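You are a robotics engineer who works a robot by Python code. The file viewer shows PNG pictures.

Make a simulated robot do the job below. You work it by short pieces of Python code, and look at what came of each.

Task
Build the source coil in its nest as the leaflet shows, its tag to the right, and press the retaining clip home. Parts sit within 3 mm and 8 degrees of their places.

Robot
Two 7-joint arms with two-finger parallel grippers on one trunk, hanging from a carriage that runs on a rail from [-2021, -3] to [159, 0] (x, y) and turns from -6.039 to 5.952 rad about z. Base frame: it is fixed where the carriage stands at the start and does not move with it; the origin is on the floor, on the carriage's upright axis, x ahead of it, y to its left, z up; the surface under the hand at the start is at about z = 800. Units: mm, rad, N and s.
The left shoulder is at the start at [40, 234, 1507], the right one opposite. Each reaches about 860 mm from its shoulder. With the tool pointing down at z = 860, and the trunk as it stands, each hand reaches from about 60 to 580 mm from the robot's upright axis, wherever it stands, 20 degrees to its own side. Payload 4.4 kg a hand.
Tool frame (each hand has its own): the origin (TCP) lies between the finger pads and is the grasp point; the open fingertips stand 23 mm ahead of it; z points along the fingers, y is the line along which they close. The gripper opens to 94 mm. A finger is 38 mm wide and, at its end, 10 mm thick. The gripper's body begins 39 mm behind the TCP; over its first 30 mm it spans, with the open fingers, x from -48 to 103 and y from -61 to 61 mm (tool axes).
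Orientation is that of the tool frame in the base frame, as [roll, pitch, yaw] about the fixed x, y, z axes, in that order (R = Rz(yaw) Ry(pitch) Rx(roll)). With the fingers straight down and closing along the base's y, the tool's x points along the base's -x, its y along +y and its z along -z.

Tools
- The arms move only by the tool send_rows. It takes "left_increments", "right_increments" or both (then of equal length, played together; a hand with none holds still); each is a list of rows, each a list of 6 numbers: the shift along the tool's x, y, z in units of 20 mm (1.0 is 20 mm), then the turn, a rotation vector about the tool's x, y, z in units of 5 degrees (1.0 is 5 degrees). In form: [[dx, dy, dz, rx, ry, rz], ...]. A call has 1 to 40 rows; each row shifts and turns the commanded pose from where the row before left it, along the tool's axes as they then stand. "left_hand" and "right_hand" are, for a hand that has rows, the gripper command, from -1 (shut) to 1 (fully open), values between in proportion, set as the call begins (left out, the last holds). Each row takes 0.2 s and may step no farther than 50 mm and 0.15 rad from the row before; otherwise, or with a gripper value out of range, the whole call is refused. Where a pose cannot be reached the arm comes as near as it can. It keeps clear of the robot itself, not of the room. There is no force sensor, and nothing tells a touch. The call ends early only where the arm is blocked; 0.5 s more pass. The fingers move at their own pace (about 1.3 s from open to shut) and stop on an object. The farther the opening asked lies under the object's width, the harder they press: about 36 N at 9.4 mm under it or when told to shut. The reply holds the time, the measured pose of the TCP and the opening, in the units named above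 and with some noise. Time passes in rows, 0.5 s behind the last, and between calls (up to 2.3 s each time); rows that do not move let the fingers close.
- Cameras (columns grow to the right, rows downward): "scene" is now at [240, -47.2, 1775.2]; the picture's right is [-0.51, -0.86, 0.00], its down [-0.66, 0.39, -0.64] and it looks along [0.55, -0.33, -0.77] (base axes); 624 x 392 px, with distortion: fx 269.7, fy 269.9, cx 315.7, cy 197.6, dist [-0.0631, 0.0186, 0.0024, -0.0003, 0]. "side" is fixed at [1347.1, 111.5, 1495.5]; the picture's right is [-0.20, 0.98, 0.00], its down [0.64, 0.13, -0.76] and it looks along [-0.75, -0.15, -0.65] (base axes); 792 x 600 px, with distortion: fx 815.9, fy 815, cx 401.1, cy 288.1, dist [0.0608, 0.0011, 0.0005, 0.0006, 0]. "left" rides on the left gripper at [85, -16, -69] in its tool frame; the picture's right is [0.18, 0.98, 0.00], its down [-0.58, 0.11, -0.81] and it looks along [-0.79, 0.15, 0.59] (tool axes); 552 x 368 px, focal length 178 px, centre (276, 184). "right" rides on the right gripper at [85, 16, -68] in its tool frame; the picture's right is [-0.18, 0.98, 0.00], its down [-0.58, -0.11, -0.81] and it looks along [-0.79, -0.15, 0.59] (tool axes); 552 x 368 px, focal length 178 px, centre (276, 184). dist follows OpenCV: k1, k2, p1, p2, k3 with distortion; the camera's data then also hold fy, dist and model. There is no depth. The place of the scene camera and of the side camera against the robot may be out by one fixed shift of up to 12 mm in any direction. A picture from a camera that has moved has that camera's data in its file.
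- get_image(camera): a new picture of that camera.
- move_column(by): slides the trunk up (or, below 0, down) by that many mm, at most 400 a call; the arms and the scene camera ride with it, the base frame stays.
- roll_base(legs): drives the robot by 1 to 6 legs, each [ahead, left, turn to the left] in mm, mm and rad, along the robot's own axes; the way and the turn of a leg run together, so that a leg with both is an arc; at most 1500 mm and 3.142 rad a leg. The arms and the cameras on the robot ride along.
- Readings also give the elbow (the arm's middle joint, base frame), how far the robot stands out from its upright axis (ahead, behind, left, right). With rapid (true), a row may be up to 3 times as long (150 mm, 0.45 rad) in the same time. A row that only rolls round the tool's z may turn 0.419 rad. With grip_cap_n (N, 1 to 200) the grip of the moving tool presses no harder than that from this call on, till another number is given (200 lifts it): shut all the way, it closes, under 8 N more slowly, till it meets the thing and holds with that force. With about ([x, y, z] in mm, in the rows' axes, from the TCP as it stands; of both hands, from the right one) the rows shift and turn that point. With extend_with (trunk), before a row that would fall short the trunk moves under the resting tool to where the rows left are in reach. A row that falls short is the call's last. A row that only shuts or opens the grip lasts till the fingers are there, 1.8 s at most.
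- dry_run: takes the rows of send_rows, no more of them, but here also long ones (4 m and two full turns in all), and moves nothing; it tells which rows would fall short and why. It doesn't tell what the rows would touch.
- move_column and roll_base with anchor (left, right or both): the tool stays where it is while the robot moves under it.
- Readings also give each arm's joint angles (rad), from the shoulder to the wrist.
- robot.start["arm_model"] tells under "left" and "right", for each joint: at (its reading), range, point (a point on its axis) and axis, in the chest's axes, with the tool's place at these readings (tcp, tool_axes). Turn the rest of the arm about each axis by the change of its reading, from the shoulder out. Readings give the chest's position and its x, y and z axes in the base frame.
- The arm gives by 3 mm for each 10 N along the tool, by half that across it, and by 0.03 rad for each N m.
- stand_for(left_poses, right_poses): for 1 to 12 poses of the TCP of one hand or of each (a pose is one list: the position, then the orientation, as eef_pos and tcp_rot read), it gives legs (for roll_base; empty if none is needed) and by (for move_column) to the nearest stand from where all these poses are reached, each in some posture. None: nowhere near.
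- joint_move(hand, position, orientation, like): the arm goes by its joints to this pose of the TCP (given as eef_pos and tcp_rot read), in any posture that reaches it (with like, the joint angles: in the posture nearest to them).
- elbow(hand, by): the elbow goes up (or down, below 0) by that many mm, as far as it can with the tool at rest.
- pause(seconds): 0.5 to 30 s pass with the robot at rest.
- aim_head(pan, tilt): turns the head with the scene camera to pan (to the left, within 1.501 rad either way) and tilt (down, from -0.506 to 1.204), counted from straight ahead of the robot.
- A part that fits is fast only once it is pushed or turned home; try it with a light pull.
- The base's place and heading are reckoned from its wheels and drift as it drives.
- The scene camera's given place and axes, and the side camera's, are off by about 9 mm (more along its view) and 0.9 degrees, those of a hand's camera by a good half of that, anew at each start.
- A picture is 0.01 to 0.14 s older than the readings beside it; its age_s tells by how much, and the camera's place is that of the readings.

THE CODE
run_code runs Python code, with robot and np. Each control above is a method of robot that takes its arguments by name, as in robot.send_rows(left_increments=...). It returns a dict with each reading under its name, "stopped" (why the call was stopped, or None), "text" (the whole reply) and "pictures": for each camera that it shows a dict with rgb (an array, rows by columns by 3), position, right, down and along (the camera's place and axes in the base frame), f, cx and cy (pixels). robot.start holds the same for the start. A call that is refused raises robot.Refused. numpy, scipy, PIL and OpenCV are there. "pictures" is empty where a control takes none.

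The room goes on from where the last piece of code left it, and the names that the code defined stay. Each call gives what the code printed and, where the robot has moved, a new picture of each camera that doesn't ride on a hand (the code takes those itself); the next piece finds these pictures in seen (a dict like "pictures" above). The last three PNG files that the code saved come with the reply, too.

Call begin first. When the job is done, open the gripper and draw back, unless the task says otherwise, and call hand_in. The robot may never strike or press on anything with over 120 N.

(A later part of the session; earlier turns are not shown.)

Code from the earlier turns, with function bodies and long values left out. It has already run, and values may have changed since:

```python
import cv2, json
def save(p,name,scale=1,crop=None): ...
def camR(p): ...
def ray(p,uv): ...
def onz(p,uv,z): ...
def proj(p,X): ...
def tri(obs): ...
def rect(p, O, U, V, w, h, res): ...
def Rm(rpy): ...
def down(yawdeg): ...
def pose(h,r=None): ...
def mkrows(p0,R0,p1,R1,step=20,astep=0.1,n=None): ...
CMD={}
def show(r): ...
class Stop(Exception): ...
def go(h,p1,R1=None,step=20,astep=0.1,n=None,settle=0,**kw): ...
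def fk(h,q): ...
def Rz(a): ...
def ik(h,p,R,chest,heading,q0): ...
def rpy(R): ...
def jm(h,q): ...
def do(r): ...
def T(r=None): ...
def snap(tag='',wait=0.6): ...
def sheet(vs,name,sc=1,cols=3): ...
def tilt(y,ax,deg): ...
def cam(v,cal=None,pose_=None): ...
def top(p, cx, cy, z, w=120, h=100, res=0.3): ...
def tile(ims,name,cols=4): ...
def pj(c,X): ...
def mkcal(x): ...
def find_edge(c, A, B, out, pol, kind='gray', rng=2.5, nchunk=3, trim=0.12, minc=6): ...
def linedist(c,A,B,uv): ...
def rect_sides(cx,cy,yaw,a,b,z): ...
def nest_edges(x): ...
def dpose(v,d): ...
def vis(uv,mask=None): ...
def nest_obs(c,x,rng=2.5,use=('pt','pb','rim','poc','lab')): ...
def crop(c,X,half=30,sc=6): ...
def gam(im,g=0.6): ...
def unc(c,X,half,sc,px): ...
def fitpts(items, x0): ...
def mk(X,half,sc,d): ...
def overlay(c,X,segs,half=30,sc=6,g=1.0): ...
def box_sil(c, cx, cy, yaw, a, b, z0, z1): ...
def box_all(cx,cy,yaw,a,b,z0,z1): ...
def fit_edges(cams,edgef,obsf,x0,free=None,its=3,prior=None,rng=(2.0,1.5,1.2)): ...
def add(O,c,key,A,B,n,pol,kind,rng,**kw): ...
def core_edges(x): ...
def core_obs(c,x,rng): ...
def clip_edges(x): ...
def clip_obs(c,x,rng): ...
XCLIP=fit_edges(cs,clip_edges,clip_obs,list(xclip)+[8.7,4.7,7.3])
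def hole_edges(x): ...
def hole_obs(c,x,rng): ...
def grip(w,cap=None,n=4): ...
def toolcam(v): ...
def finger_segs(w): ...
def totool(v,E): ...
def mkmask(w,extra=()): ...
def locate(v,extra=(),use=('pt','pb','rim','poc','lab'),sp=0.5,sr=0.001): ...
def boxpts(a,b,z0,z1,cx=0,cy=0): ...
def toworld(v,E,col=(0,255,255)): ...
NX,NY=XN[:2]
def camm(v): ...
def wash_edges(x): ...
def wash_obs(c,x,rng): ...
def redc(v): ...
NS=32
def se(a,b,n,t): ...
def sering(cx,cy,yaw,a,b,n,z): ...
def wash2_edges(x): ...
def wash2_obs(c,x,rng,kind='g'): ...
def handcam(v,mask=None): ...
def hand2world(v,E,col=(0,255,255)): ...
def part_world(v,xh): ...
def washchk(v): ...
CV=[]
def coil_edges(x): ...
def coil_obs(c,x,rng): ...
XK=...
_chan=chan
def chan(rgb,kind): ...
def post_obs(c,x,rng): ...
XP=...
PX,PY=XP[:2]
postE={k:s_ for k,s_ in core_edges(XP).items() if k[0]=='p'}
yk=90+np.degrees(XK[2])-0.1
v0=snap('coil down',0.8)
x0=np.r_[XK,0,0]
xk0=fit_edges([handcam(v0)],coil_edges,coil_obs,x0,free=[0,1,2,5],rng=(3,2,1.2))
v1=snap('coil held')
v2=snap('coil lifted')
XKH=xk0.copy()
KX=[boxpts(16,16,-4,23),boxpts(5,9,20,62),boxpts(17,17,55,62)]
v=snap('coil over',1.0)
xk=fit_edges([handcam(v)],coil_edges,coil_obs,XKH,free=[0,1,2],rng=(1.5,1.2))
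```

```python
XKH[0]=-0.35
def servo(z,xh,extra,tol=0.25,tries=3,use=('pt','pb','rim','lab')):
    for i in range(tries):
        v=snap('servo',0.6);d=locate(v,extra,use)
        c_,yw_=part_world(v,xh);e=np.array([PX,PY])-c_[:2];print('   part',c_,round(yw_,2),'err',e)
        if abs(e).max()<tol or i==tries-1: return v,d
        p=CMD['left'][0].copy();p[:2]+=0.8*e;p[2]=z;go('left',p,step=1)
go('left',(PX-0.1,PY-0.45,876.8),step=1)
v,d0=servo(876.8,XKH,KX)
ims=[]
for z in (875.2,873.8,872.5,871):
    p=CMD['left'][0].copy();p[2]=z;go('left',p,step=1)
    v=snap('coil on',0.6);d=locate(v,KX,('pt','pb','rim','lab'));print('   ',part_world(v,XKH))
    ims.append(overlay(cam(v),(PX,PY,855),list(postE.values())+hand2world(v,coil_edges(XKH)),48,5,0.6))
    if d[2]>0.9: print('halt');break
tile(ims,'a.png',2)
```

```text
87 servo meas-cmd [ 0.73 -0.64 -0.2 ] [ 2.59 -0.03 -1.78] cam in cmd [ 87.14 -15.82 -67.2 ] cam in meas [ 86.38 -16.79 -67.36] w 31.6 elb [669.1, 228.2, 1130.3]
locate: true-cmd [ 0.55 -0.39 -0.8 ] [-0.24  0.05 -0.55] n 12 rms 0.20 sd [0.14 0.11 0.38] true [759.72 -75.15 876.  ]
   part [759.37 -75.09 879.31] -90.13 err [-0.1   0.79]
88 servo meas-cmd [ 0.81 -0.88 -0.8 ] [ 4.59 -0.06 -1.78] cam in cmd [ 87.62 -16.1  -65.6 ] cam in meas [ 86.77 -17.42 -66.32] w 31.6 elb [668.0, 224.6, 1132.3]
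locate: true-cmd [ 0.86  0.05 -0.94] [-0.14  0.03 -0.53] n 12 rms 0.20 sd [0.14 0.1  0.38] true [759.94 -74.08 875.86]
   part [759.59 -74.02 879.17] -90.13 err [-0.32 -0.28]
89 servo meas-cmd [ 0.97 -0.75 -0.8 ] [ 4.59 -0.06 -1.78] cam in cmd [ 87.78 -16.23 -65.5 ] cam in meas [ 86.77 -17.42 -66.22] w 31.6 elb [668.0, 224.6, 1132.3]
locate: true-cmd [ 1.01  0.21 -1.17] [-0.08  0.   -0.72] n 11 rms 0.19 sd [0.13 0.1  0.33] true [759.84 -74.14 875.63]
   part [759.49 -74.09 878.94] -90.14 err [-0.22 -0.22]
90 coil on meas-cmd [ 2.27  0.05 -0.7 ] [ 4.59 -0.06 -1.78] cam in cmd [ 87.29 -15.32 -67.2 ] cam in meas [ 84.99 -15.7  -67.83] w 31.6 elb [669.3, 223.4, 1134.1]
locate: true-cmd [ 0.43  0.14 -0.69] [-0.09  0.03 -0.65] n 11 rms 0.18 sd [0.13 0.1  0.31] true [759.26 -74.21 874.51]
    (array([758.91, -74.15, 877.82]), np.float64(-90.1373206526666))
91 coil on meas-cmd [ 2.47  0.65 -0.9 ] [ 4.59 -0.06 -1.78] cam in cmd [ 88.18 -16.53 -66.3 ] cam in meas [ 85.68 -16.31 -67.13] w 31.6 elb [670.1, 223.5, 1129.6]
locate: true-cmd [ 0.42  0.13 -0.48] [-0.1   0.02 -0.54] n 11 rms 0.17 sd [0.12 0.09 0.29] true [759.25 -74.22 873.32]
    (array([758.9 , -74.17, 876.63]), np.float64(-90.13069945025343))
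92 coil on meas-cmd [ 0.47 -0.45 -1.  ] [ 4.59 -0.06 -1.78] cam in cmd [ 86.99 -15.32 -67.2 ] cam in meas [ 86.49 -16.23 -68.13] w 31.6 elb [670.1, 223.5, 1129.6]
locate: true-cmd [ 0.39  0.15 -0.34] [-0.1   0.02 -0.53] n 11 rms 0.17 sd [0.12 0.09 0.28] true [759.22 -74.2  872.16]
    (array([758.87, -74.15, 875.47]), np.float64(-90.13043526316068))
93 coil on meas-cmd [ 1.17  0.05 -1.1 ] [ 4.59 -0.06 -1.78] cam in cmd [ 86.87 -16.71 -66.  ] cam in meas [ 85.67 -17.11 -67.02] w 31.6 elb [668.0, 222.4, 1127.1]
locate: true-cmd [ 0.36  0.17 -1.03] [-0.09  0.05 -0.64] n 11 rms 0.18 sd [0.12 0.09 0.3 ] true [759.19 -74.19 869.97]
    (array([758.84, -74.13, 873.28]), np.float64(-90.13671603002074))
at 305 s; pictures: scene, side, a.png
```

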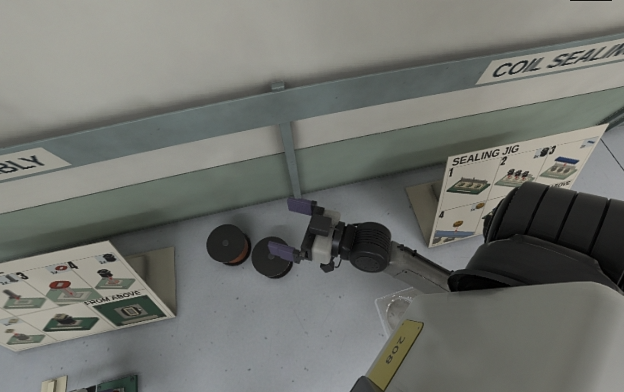

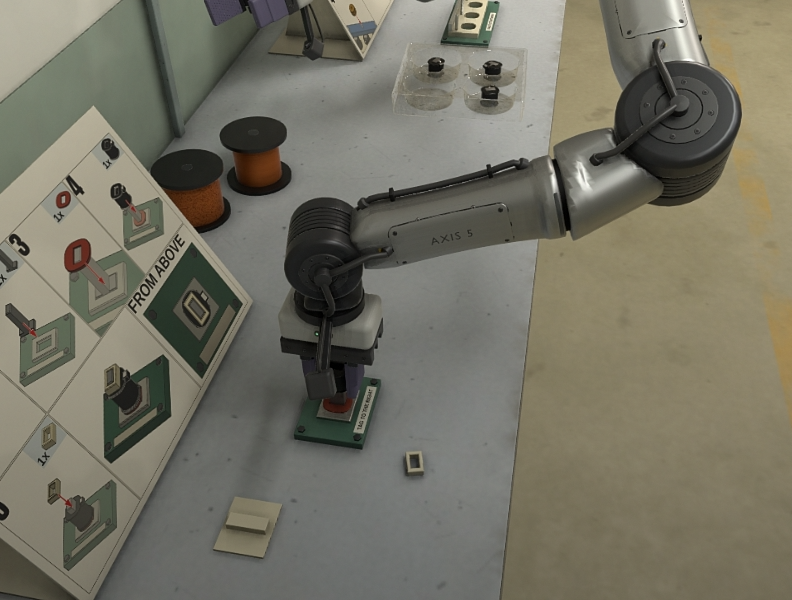

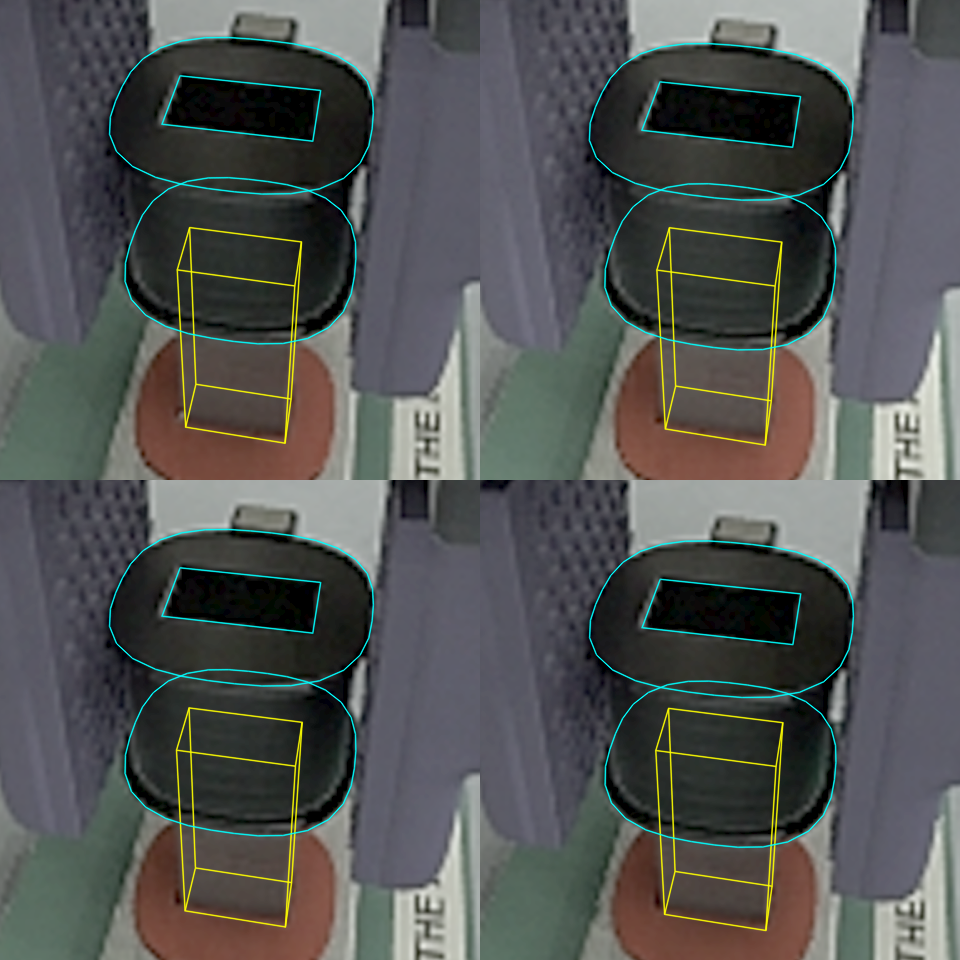

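```python
ims=[];ok=True
for z in (863,853,845,841,839.5,838.3):
    p=CMD['left'][0].copy();p[2]=z;go('left',p,step=2)
    v=snap('coil on',0.6);d=locate(v,[boxpts(16,16,-4,23),boxpts(17,17,20,max(24,z-816))],('pt','pb','rim','lab'));print('   ',part_world(v,XKH))
    ims.append(overlay(cam(v),(PX,PY,z-10),hand2world(v,coil_edges(XKH)),48,5,0.6))
    if d[2]>0.9 and z>840: print('halt');ok=False;break
tile(ims,'a.png',3)
```

```text
94 coil on meas-cmd [ 0.57 -0.45 -2.5 ] [ 3.62  1.95 -4.79] cam in cmd [ 87.29 -15.32 -66.  ] cam in meas [ 86.5  -16.42 -68.61] w 31.6 elb [664.2, 221.3, 1126.0]
locate: true-cmd [ 0.35  0.07 -1.15] [-0.12  0.06 -0.67] n 10 rms 0.20 sd [0.12 0.09 0.28] true [759.17 -74.28 861.85]
    (array([758.83, -74.23, 865.16]), np.float64(-90.1384688008066))
95 coil on meas-cmd [ 1.27  0.35 -0.8 ] [ 3.62  1.95 -4.79] cam in cmd [ 86.18 -16.11 -65.2 ] cam in meas [ 84.71 -16.38 -66.11] w 31.6 elb [663.5, 218.8, 1120.3]
locate: true-cmd [ 0.07 -0.04 -0.6 ] [-0.15  0.11 -0.72] n 10 rms 0.21 sd [0.11 0.09 0.24] true [758.9 -74.4 852.4]
    (array([758.55, -74.34, 855.71]), np.float64(-90.14118838014717))
96 coil on meas-cmd [ 2.37 -0.25 -1.2 ] [ 3.62  1.95 -4.79] cam in cmd [ 88.38 -16.23 -66.9 ] cam in meas [ 85.79 -17.11 -68.21] w 31.6 elb [663.6, 216.9, 1118.6]
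locate: true-cmd [ 0.53  0.03 -0.67] [-0.19  0.07 -0.72] n 9 rms 0.21 sd [0.11 0.08 0.22] true [759.36 -74.32 844.33]
    (array([759.01, -74.26, 847.64]), np.float64(-90.14126550464714))
97 coil on meas-cmd [ 1.37 -0.25 -1.1 ] [ 3.62  1.95 -4.79] cam in cmd [ 87.89 -15.73 -67.1 ] cam in meas [ 86.3  -16.62 -68.31] w 31.6 elb [660.4, 218.1, 1115.8]
locate: true-cmd [ 0.54 -0.08 -0.38] [-0.24  0.04 -0.61] n 7 rms 0.24 sd [0.11 0.09 0.22] true [759.37 -74.43 840.62]
    (array([759.02, -74.37, 843.92]), np.float64(-90.1346751321128))
98 coil on meas-cmd [ 1.67 -0.45  0.3 ] [ 1.62  1.98 -4.78] cam in cmd [ 88.19 -15.63 -68.5 ] cam in meas [ 86.3  -16.58 -68.35] w 31.6 elb [660.4, 218.1, 1115.8]
locate: true-cmd [ 0.82 -0.2   0.84] [-0.3  -0.01 -0.82] n 8 rms 0.22 sd [0.13 0.11 0.33] true [759.65 -74.55 840.34]
    (array([759.3 , -74.5 , 843.65]), np.float64(-90.14697858120394))
99 coil on meas-cmd [ 1.67 -0.35  1.4 ] [ 1.62  1.98 -4.78] cam in cmd [ 88.19 -15.63 -69.7 ] cam in meas [ 86.3  -16.48 -68.45] w 31.6 elb [660.4, 218.1, 1115.8]
locate: true-cmd [ 0.82 -0.13  1.97] [-0.3  -0.01 -0.83] n 8 rms 0.23 sd [0.14 0.11 0.36] true [759.64 -74.48 840.27]
    (array([759.3 , -74.42, 843.58]), np.float64(-90.14751073541476))
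at 314 s; pictures: scene, side, a.png
```

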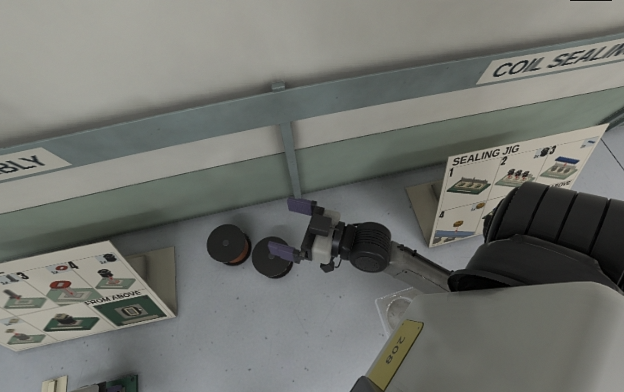

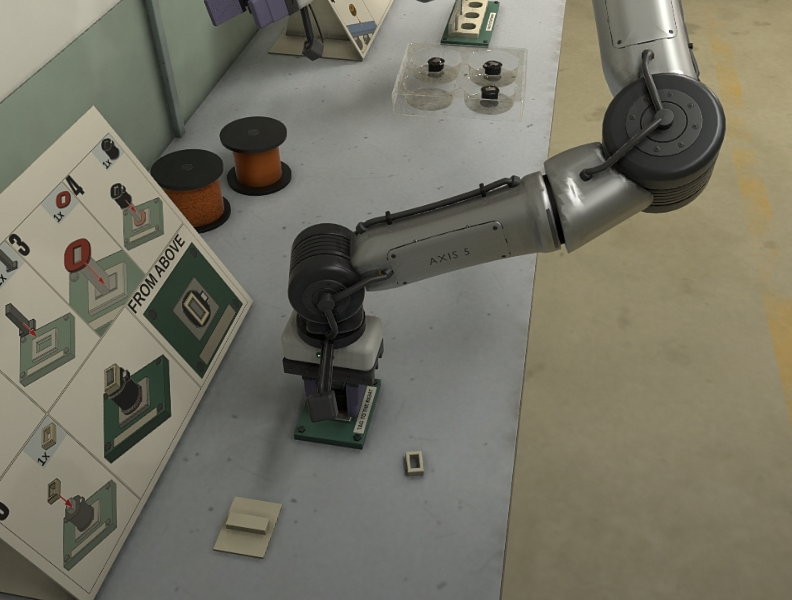

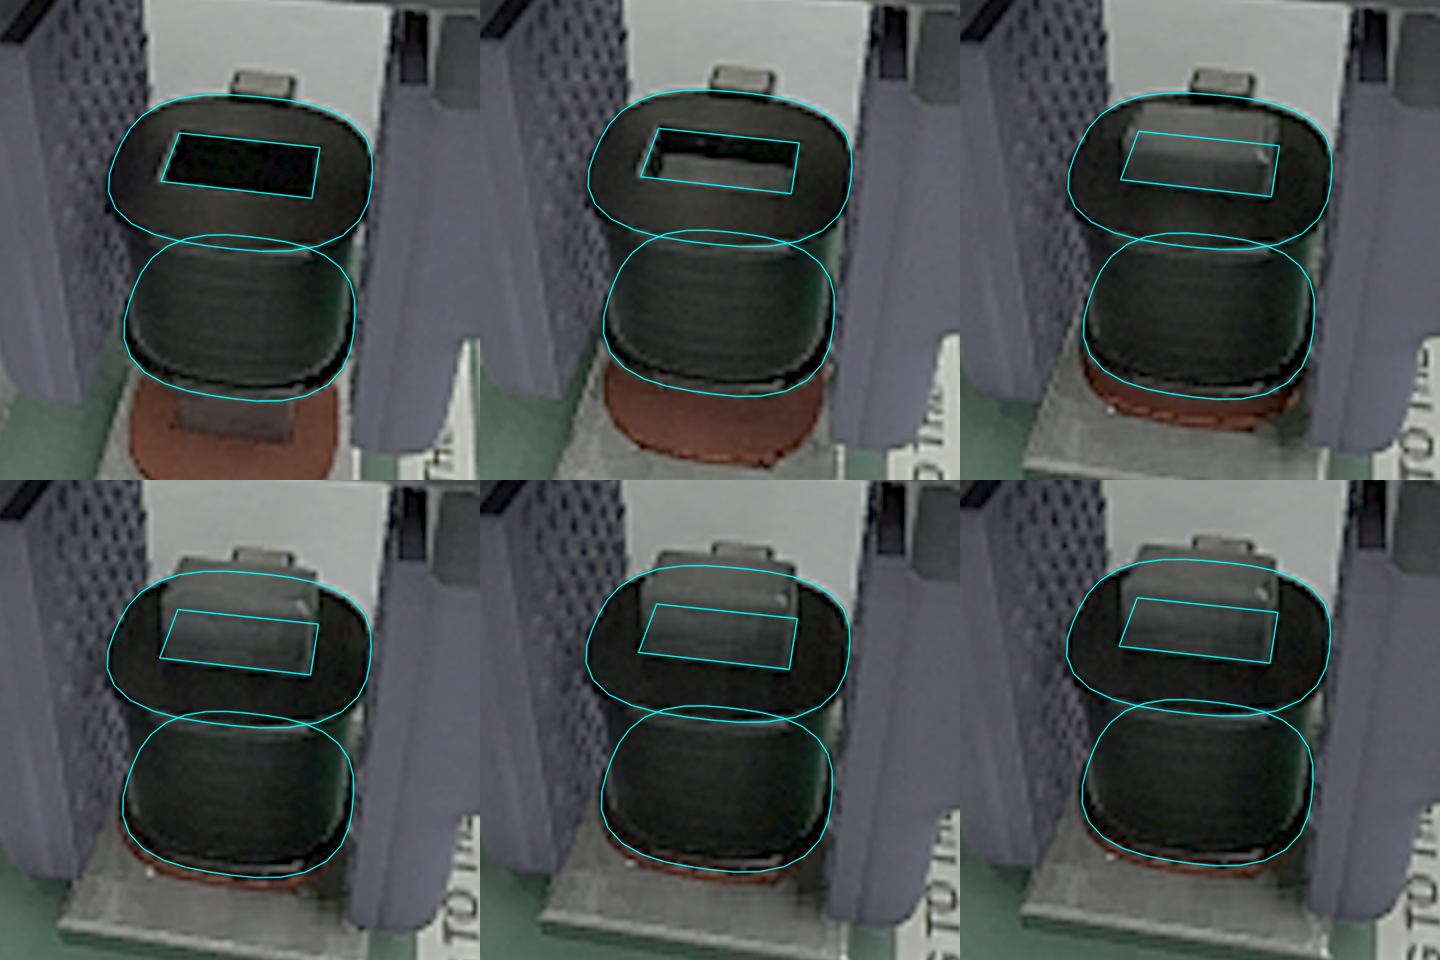

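```python
p=CMD['left'][0].copy();p[2]=840.0;go('left',p,step=2)
grip(50,n=6)
p[2]=890;go('left',p,step=6)
grip(94)
CV=[]
for y in (0,45,90,150,200):
    go('left',(NX,NY,884),down(y),astep=0.14);v=snap('stack',0.8);locate(v,[boxpts(17,17,30,70),boxpts(6,6,40,48,22*np.cos(np.radians(180-y)),-22*np.sin(np.radians(180-y)))]);v['mask']=mkmask(v['w']);CV.append(v)
x0=XK.copy();x0[[0,1,2,5]]=[PX,PY,-np.pi/2,843]
def coil_obs2(c,x,rng):
    E=coil_edges(x);O=[];tagdir=Rz(x[2])@np.array([0,-1.,0])
    pm=np.zeros((368,552),np.uint8);cv2.fillConvexPoly(pm,cv2.convexHull(pj(c,boxpts(5,9,843,853,PX,PY)).round().astype(np.int32)),1)
    for k in range(NS):
        A,B,n=E['ot',k];u=c['position']-A;u[2]=0;u/=np.linalg.norm(u)
        if u@n<0.0 and n@tagdir<0.96 and vis(pj(c,[A,B]),pm).all(): add(O,c,('ot',k),A,B,n,1,'g',rng,nchunk=1,trim=0.05,minc=5)
    return O
XKS=fit_edges([camm(v) for v in CV],coil_edges,coil_obs2,x0,free=[0,1,2,5])
tile([overlay(cam(v),(NX,NY,835),[s_ for k,s_ in coil_edges(XKS).items() if k[0]!='h']+[s_ for k,s_ in postE.items() if k[1]=='t'],38,7,0.7) for v in CV],'a.png',3)
tile([gam(crop(cam(v),(NX,NY,835),38,7),0.7) for v in CV],'b.png',3)
```

```text
grip 50 -> 50.3
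grip 94 -> 94.1
100 stack meas-cmd [ 0.17 -0.25  0.9 ] [ 1.59 -1.   -5.  ] cam in cmd [ 86.57 -15.45 -68.6 ] cam in meas [ 86.39 -16.24 -67.59] w 94.1 elb [668.6, 228.4, 1137.6]
locate: true-cmd [ 0.11  0.12 -0.02] [-0.18 -0.02 -2.61] n 17 rms 0.17 sd [0.12 0.1  0.23] true [759.23 -73.93 883.98]
101 stack meas-cmd [-0.13 -0.45 -0.1 ] [ 0.42  1.83 -3.4 ] cam in cmd [ 86.92 -13.42 -66.9 ] cam in meas [ 87.21 -14.05 -67.06] w 94.1 elb [662.2, 227.8, 1119.5]
locate: true-cmd [-0.18  0.04 -0.64] [-0.24  0.02 -1.74] n 17 rms 0.22 sd [0.13 0.11 0.27] true [758.95 -74.01 883.36]
102 stack meas-cmd [ 0.37 -0.05 -0.2 ] [-2.   1.6 -3.8] cam in cmd [ 86.45 -14.13 -67.8 ] cam in meas [ 86.31 -14.94 -68.15] w 94.1 elb [647.1, 227.1, 1100.3]
locate: true-cmd [ 0.63  0.24 -0.6 ] [-0.13 -0.06 -0.82] n 20 rms 0.14 sd [0.1  0.11 0.2 ] true [759.76 -73.82 883.4 ]
103 stack meas-cmd [ 1.07  0.45 -1.1 ] [ 1.52  1.43 -2.99] cam in cmd [ 84.66 -13.83 -65.9 ] cam in meas [ 85.45 -14.97 -66.84] w 94.1 elb [622.2, 219.2, 1068.6]
locate: true-cmd [ 0.58 -0.14 -1.42] [-0.02 -0.22 -0.74] n 16 rms 0.21 sd [0.13 0.1  0.31] true [759.71 -74.19 882.58]
104 stack meas-cmd [ 0.17  1.65 -0.7 ] [-2.52  2.28 -5.47] cam in cmd [ 84.19 -15.16 -68.1 ] cam in meas [ 85.03 -17.23 -68.52] w 94.1 elb [588.1, 204.0, 1033.6]
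locate: true-cmd [ 0.14  0.19 -0.69] [ 0.16  0.09 -0.34] n 9 rms 0.20 sd [0.16 0.29 0.51] true [759.27 -73.87 883.31]
fit [758.99 -74.41  -1.55   8.92   4.91 843.44  25.54  15.55  14.73   2.73] yaw -88.57 n 59 rms 0.25 sd [0.06 0.05 0.02 0.09]
at 331 s; pictures: scene, side, a.png, b.png
```

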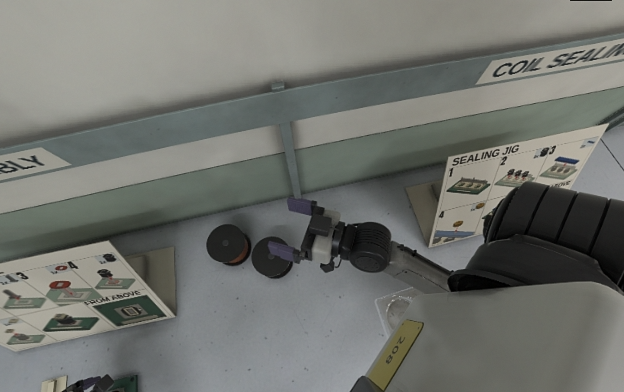

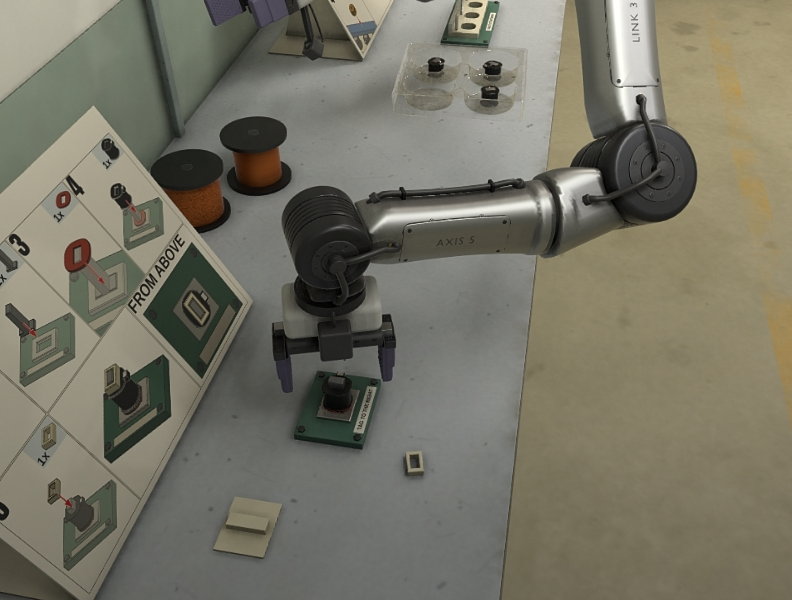

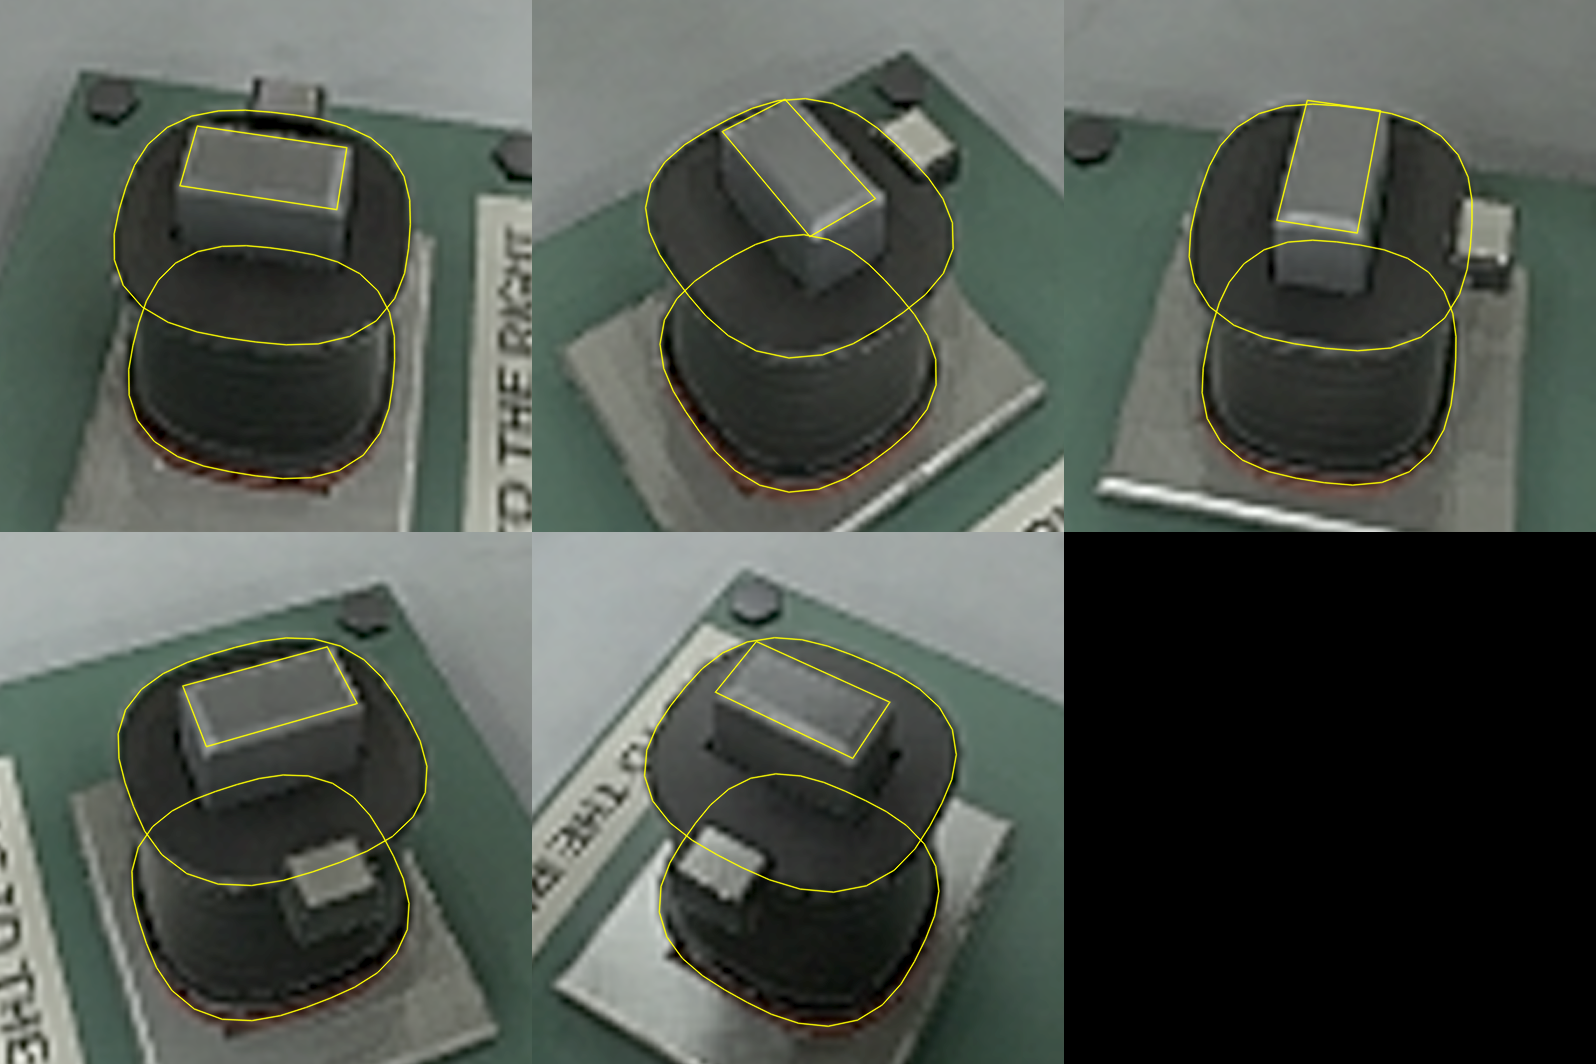

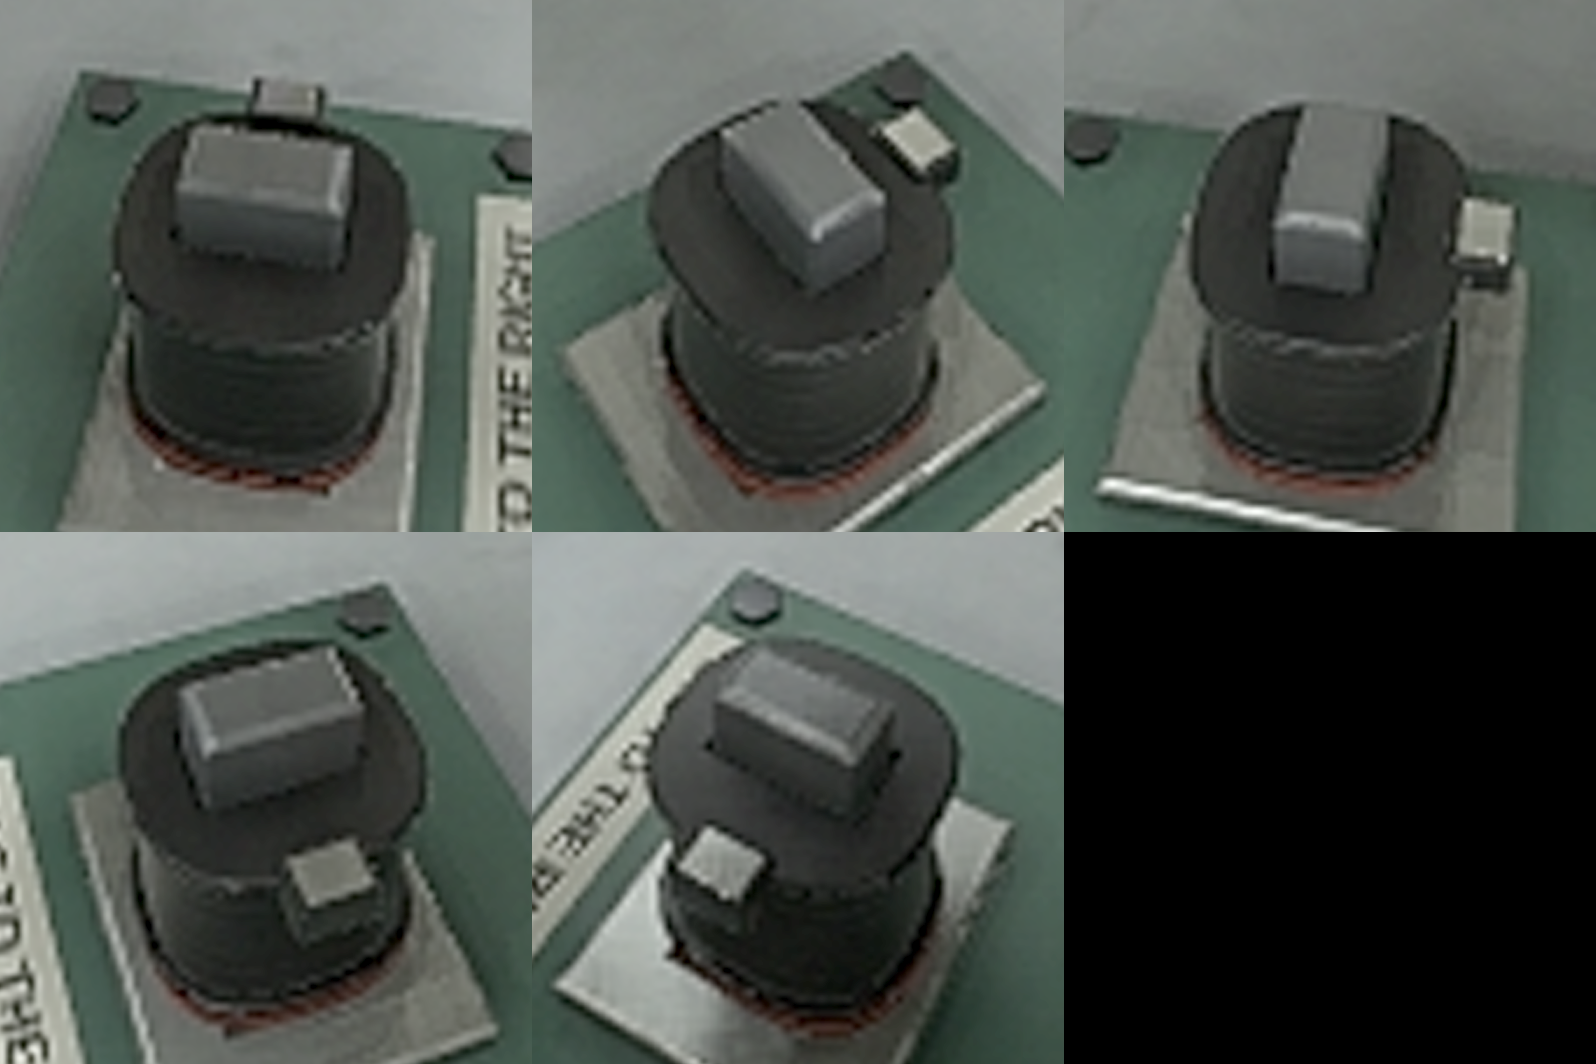

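```python
Xc=(NX,NY,835)
print('tag top',tri([(cam(CV[2]),unc(cam(CV[2]),Xc,38,7,(422,229))),(cam(CV[3]),unc(cam(CV[3]),Xc,38,7,(330,338))),(cam(CV[4]),unc(cam(CV[4]),Xc,38,7,(190,333))),(cam(CV[1]),unc(cam(CV[1]),Xc,38,7,(385,140)))]))
def post_obs3(c,x,rng):
    cx,cy,yaw,a,b,zt,fa,fb,z0,zf=x;O=[]
    for k,(A,B,n) in box_sil(c,cx,cy,yaw,a,b,844,zt).items():
        if k[0]!='b': add(O,c,('p',)+k,A,B,n,-1,'r',rng,nchunk=1 if k[0]=='v' else 2,minc=5,trim=0.2)
    return O
XP3=fit_edges([camm(v) for v in CV],core_edges,post_obs3,XP,free=[0,1,2,3,4,5],prior=[1,1,0.05,0.3,0.3,0.3])
tile([overlay(cam(v),(NX,NY,849),box_all(*XP3[:5],843.4,XP3[5]).values(),20,10,0.7) for v in CV],'a.png',3)
go('left',(NX,NY,895),step=10)
go('left',(816.8,22,895),down(150),step=15)
LV=[]
for y,z in ((150,850),(90,848),(15.9,848)):
    go('left',(816.8,22,z),down(y),step=12,astep=0.14);v=snap('clip',0.8);v['mask']=mkmask(v['w']);LV.append(v)
XL=fit_edges([camm(v) for v in LV],clip_edges,clip_obs,XCLIP,prior=[3,3,0.2,1,1,1,1,1,0.3],rng=(3,2,1.2))
tile([overlay(cam(v),(XL[0],XL[1],805),clip_edges(XL).values(),26,10,0.8) for v in LV]+[crop(cam(v),(XL[0],XL[1],805),26,10) for v in LV],'b.png',3)
```

```text
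tag top (array([742.84, -74.64, 844.7 ]), [array([ 0.1, -0. ]), array([-0.1, -0.3]), array([0.4, 0.1]), array([0.4, 0.2])])
fit [758.87 -74.54   1.57   8.13   4.63 851.47   8.    12.7  810.9  814.9 ] yaw 89.87 n 32 rms 0.33 sd [0.1  0.11 0.02 0.1  0.13 0.22]
105 clip meas-cmd [-0.5  1.3 -0.4] [-1.61  4.39  1.01] cam in cmd [ 84.13 -14.28 -67.5 ] cam in meas [ 83.27 -15.31 -67.6 ] w 94.1 elb [614.6, 269.7, 1087.4]
106 clip meas-cmd [ 1.8  0.7 -0.7] [ 4.  -0.6 -1.8] cam in cmd [ 85.7 -13.7 -68.9] cam in meas [ 85.25 -15.61 -69.27] w 94.1 elb [634.8, 271.0, 1117.8]
107 clip meas-cmd [ 1.3  1.  -1.1] [ 1.39 -2.72 -2.51] cam in cmd [ 86.95 -17.24 -67.9 ] cam in meas [ 85.59 -16.89 -68.73] w 94.1 elb [653.7, 272.6, 1144.8]
fit [815.99  21.84   0.28  12.79   8.23 808.22   8.67   4.85   6.88] yaw 15.97 n 45 rms 0.23 sd [0.06 0.09 0.01 0.11 0.09 0.16 0.11 0.14 0.3 ]
at 342 s; pictures: scene, side, a.png, b.png
```

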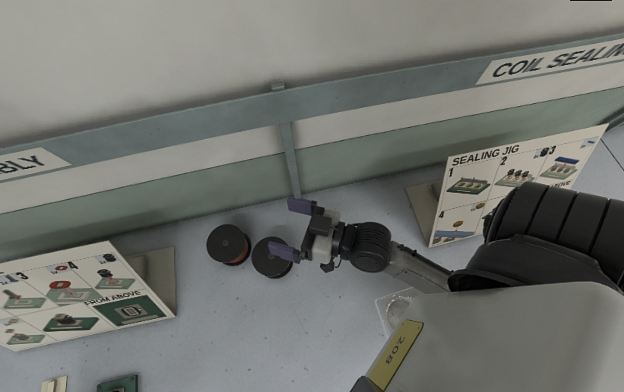

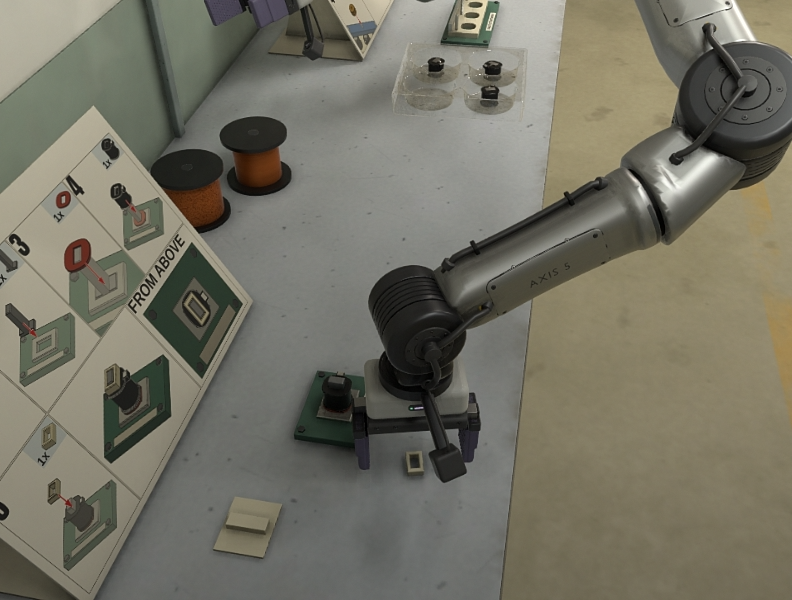

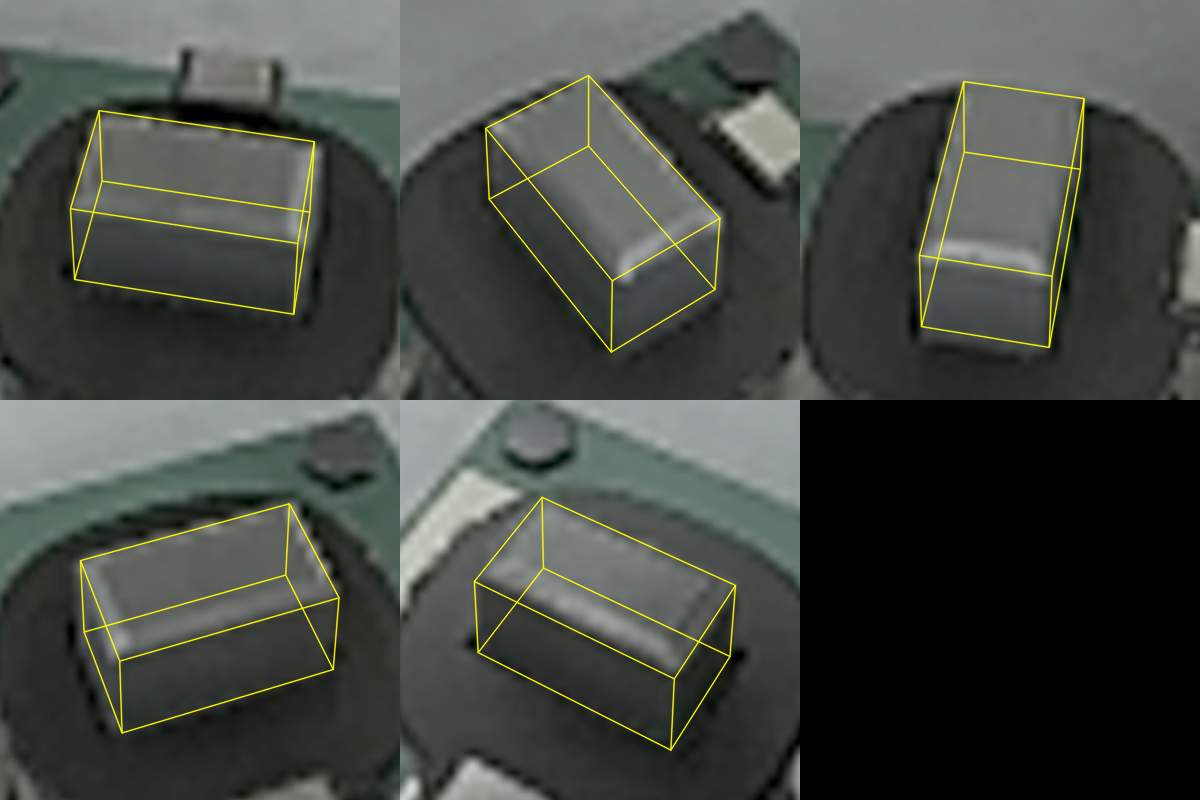

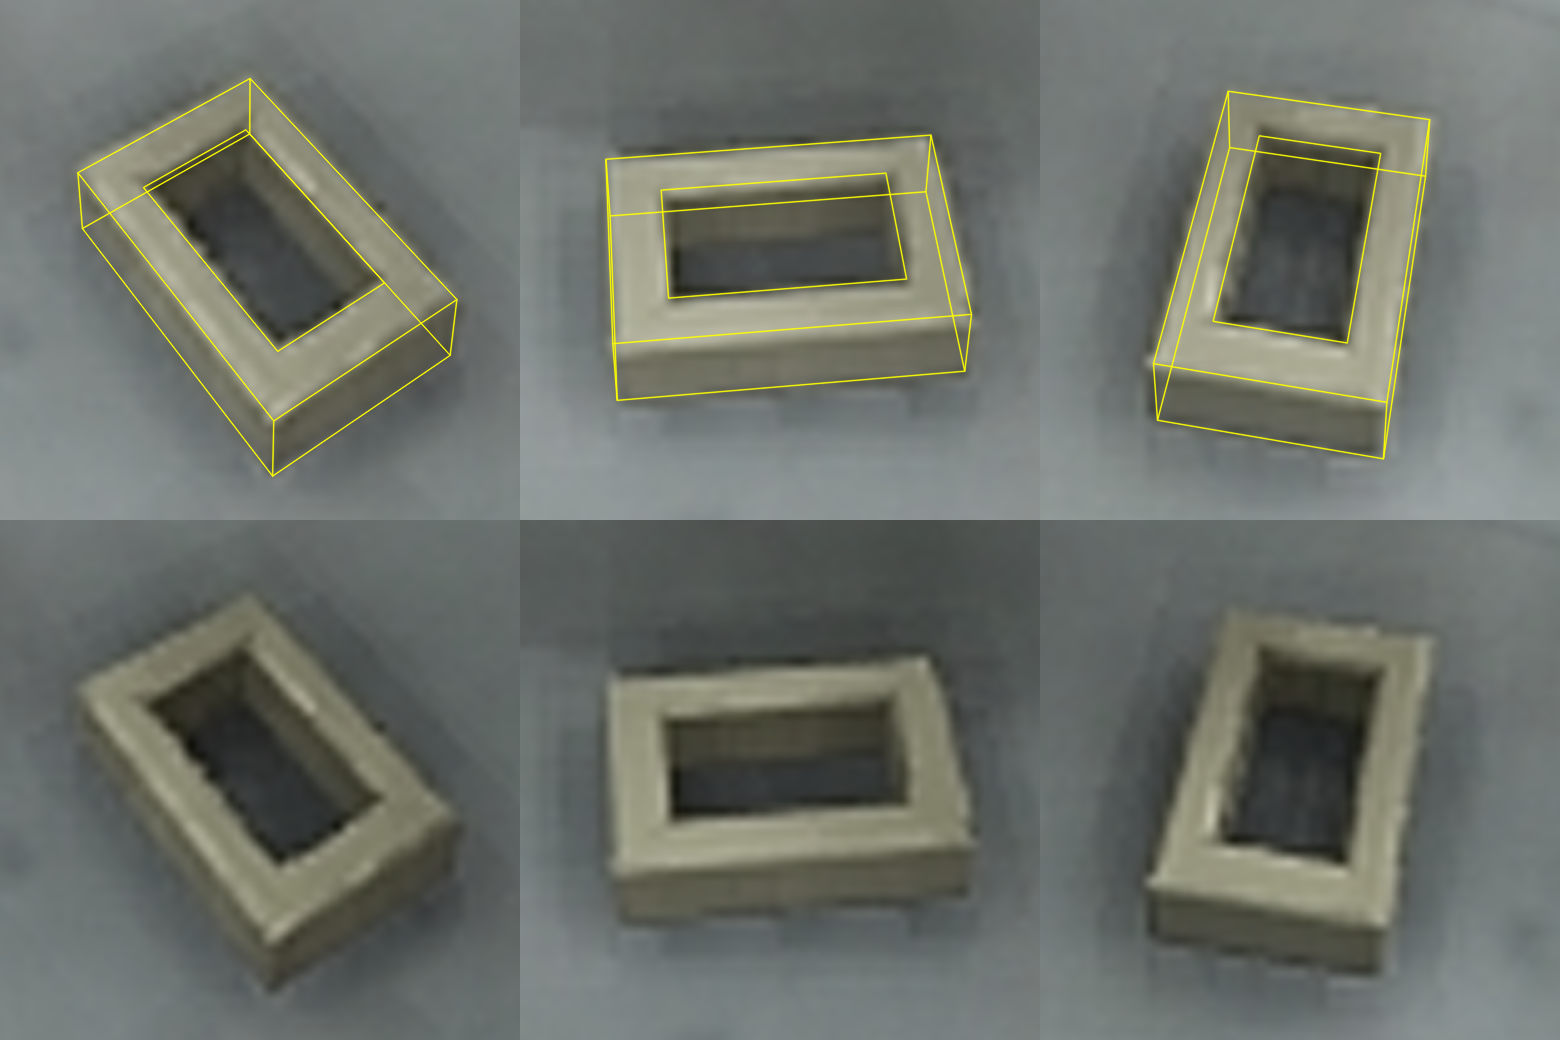

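```python
PX,PY=758.98,-74.38
XP[:2]=PX,PY;postE={k:s_ for k,s_ in core_edges(XP).items() if k[0]=='p'}
yl=np.degrees(XL[2])
grip(36)
go('left',(XL[0],XL[1],826),down(yl),step=4)
v0=snap('clip down',0.8)
def nomask(v,m=None):
    c=handcam(v);c['mask']=np.zeros((368,552),np.uint8);return c
x0=XL.copy();x0[[0,1,2,5]]=[0,0,0,XL[5]-826]
xl0=fit_edges([nomask(v0)],clip_edges,clip_obs,x0,free=[0,1,2,5],prior=[3,3,0.1,0.6],rng=(3,2,1.2))
grip(21,cap=30,n=5)
grip(0,cap=30,n=8)
v1=snap('clip held')
go('left',(XL[0],XL[1],830),step=2)
go('left',(XL[0],XL[1],860),step=6)
v2=snap('clip lifted')
tile([overlay(handcam(v),(0,0,-20),clip_edges(xl0).values(),26,10,0.7) for v in (v0,v1,v2)]+[gam(crop(handcam(v),(0,0,-20),26,10),0.7) for v in (v0,v1,v2)],'a.png',3)
```

```text
grip 36 -> 35.8
108 clip down meas-cmd [ 0.31 -0.54 -0.6 ] [ 1.39 -2.72 -3.81] cam in cmd [ 87.81 -15.28 -67.  ] cam in meas [ 87.8  -16.26 -67.33] w 35.8 elb [650.6, 263.7, 1127.1]
fit [ -0.68   0.45  -0.    12.79   8.23 -18.11   8.67   4.85   6.88] yaw -0.25 n 15 rms 0.20 sd [0.47 0.11 0.02 0.56]
grip 21 -> 20.9
grip 0 -> 16.2
109 clip held meas-cmd [ 0.31 -0.54 -0.6 ] [ 1.39 -2.72 -3.81] cam in cmd [ 87.81 -15.28 -67.  ] cam in meas [ 87.8  -16.26 -67.33] w 16.2 elb [650.6, 263.7, 1127.1]
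110 clip lifted meas-cmd [-0.09  0.96  0.1 ] [ 1.39 -2.72 -3.81] cam in cmd [ 86.36 -15.29 -67.4 ] cam in meas [ 86.32 -14.71 -67.03] w 16.2 elb [657.1, 275.9, 1150.9]
at 355 s; pictures: scene, side, a.png
```

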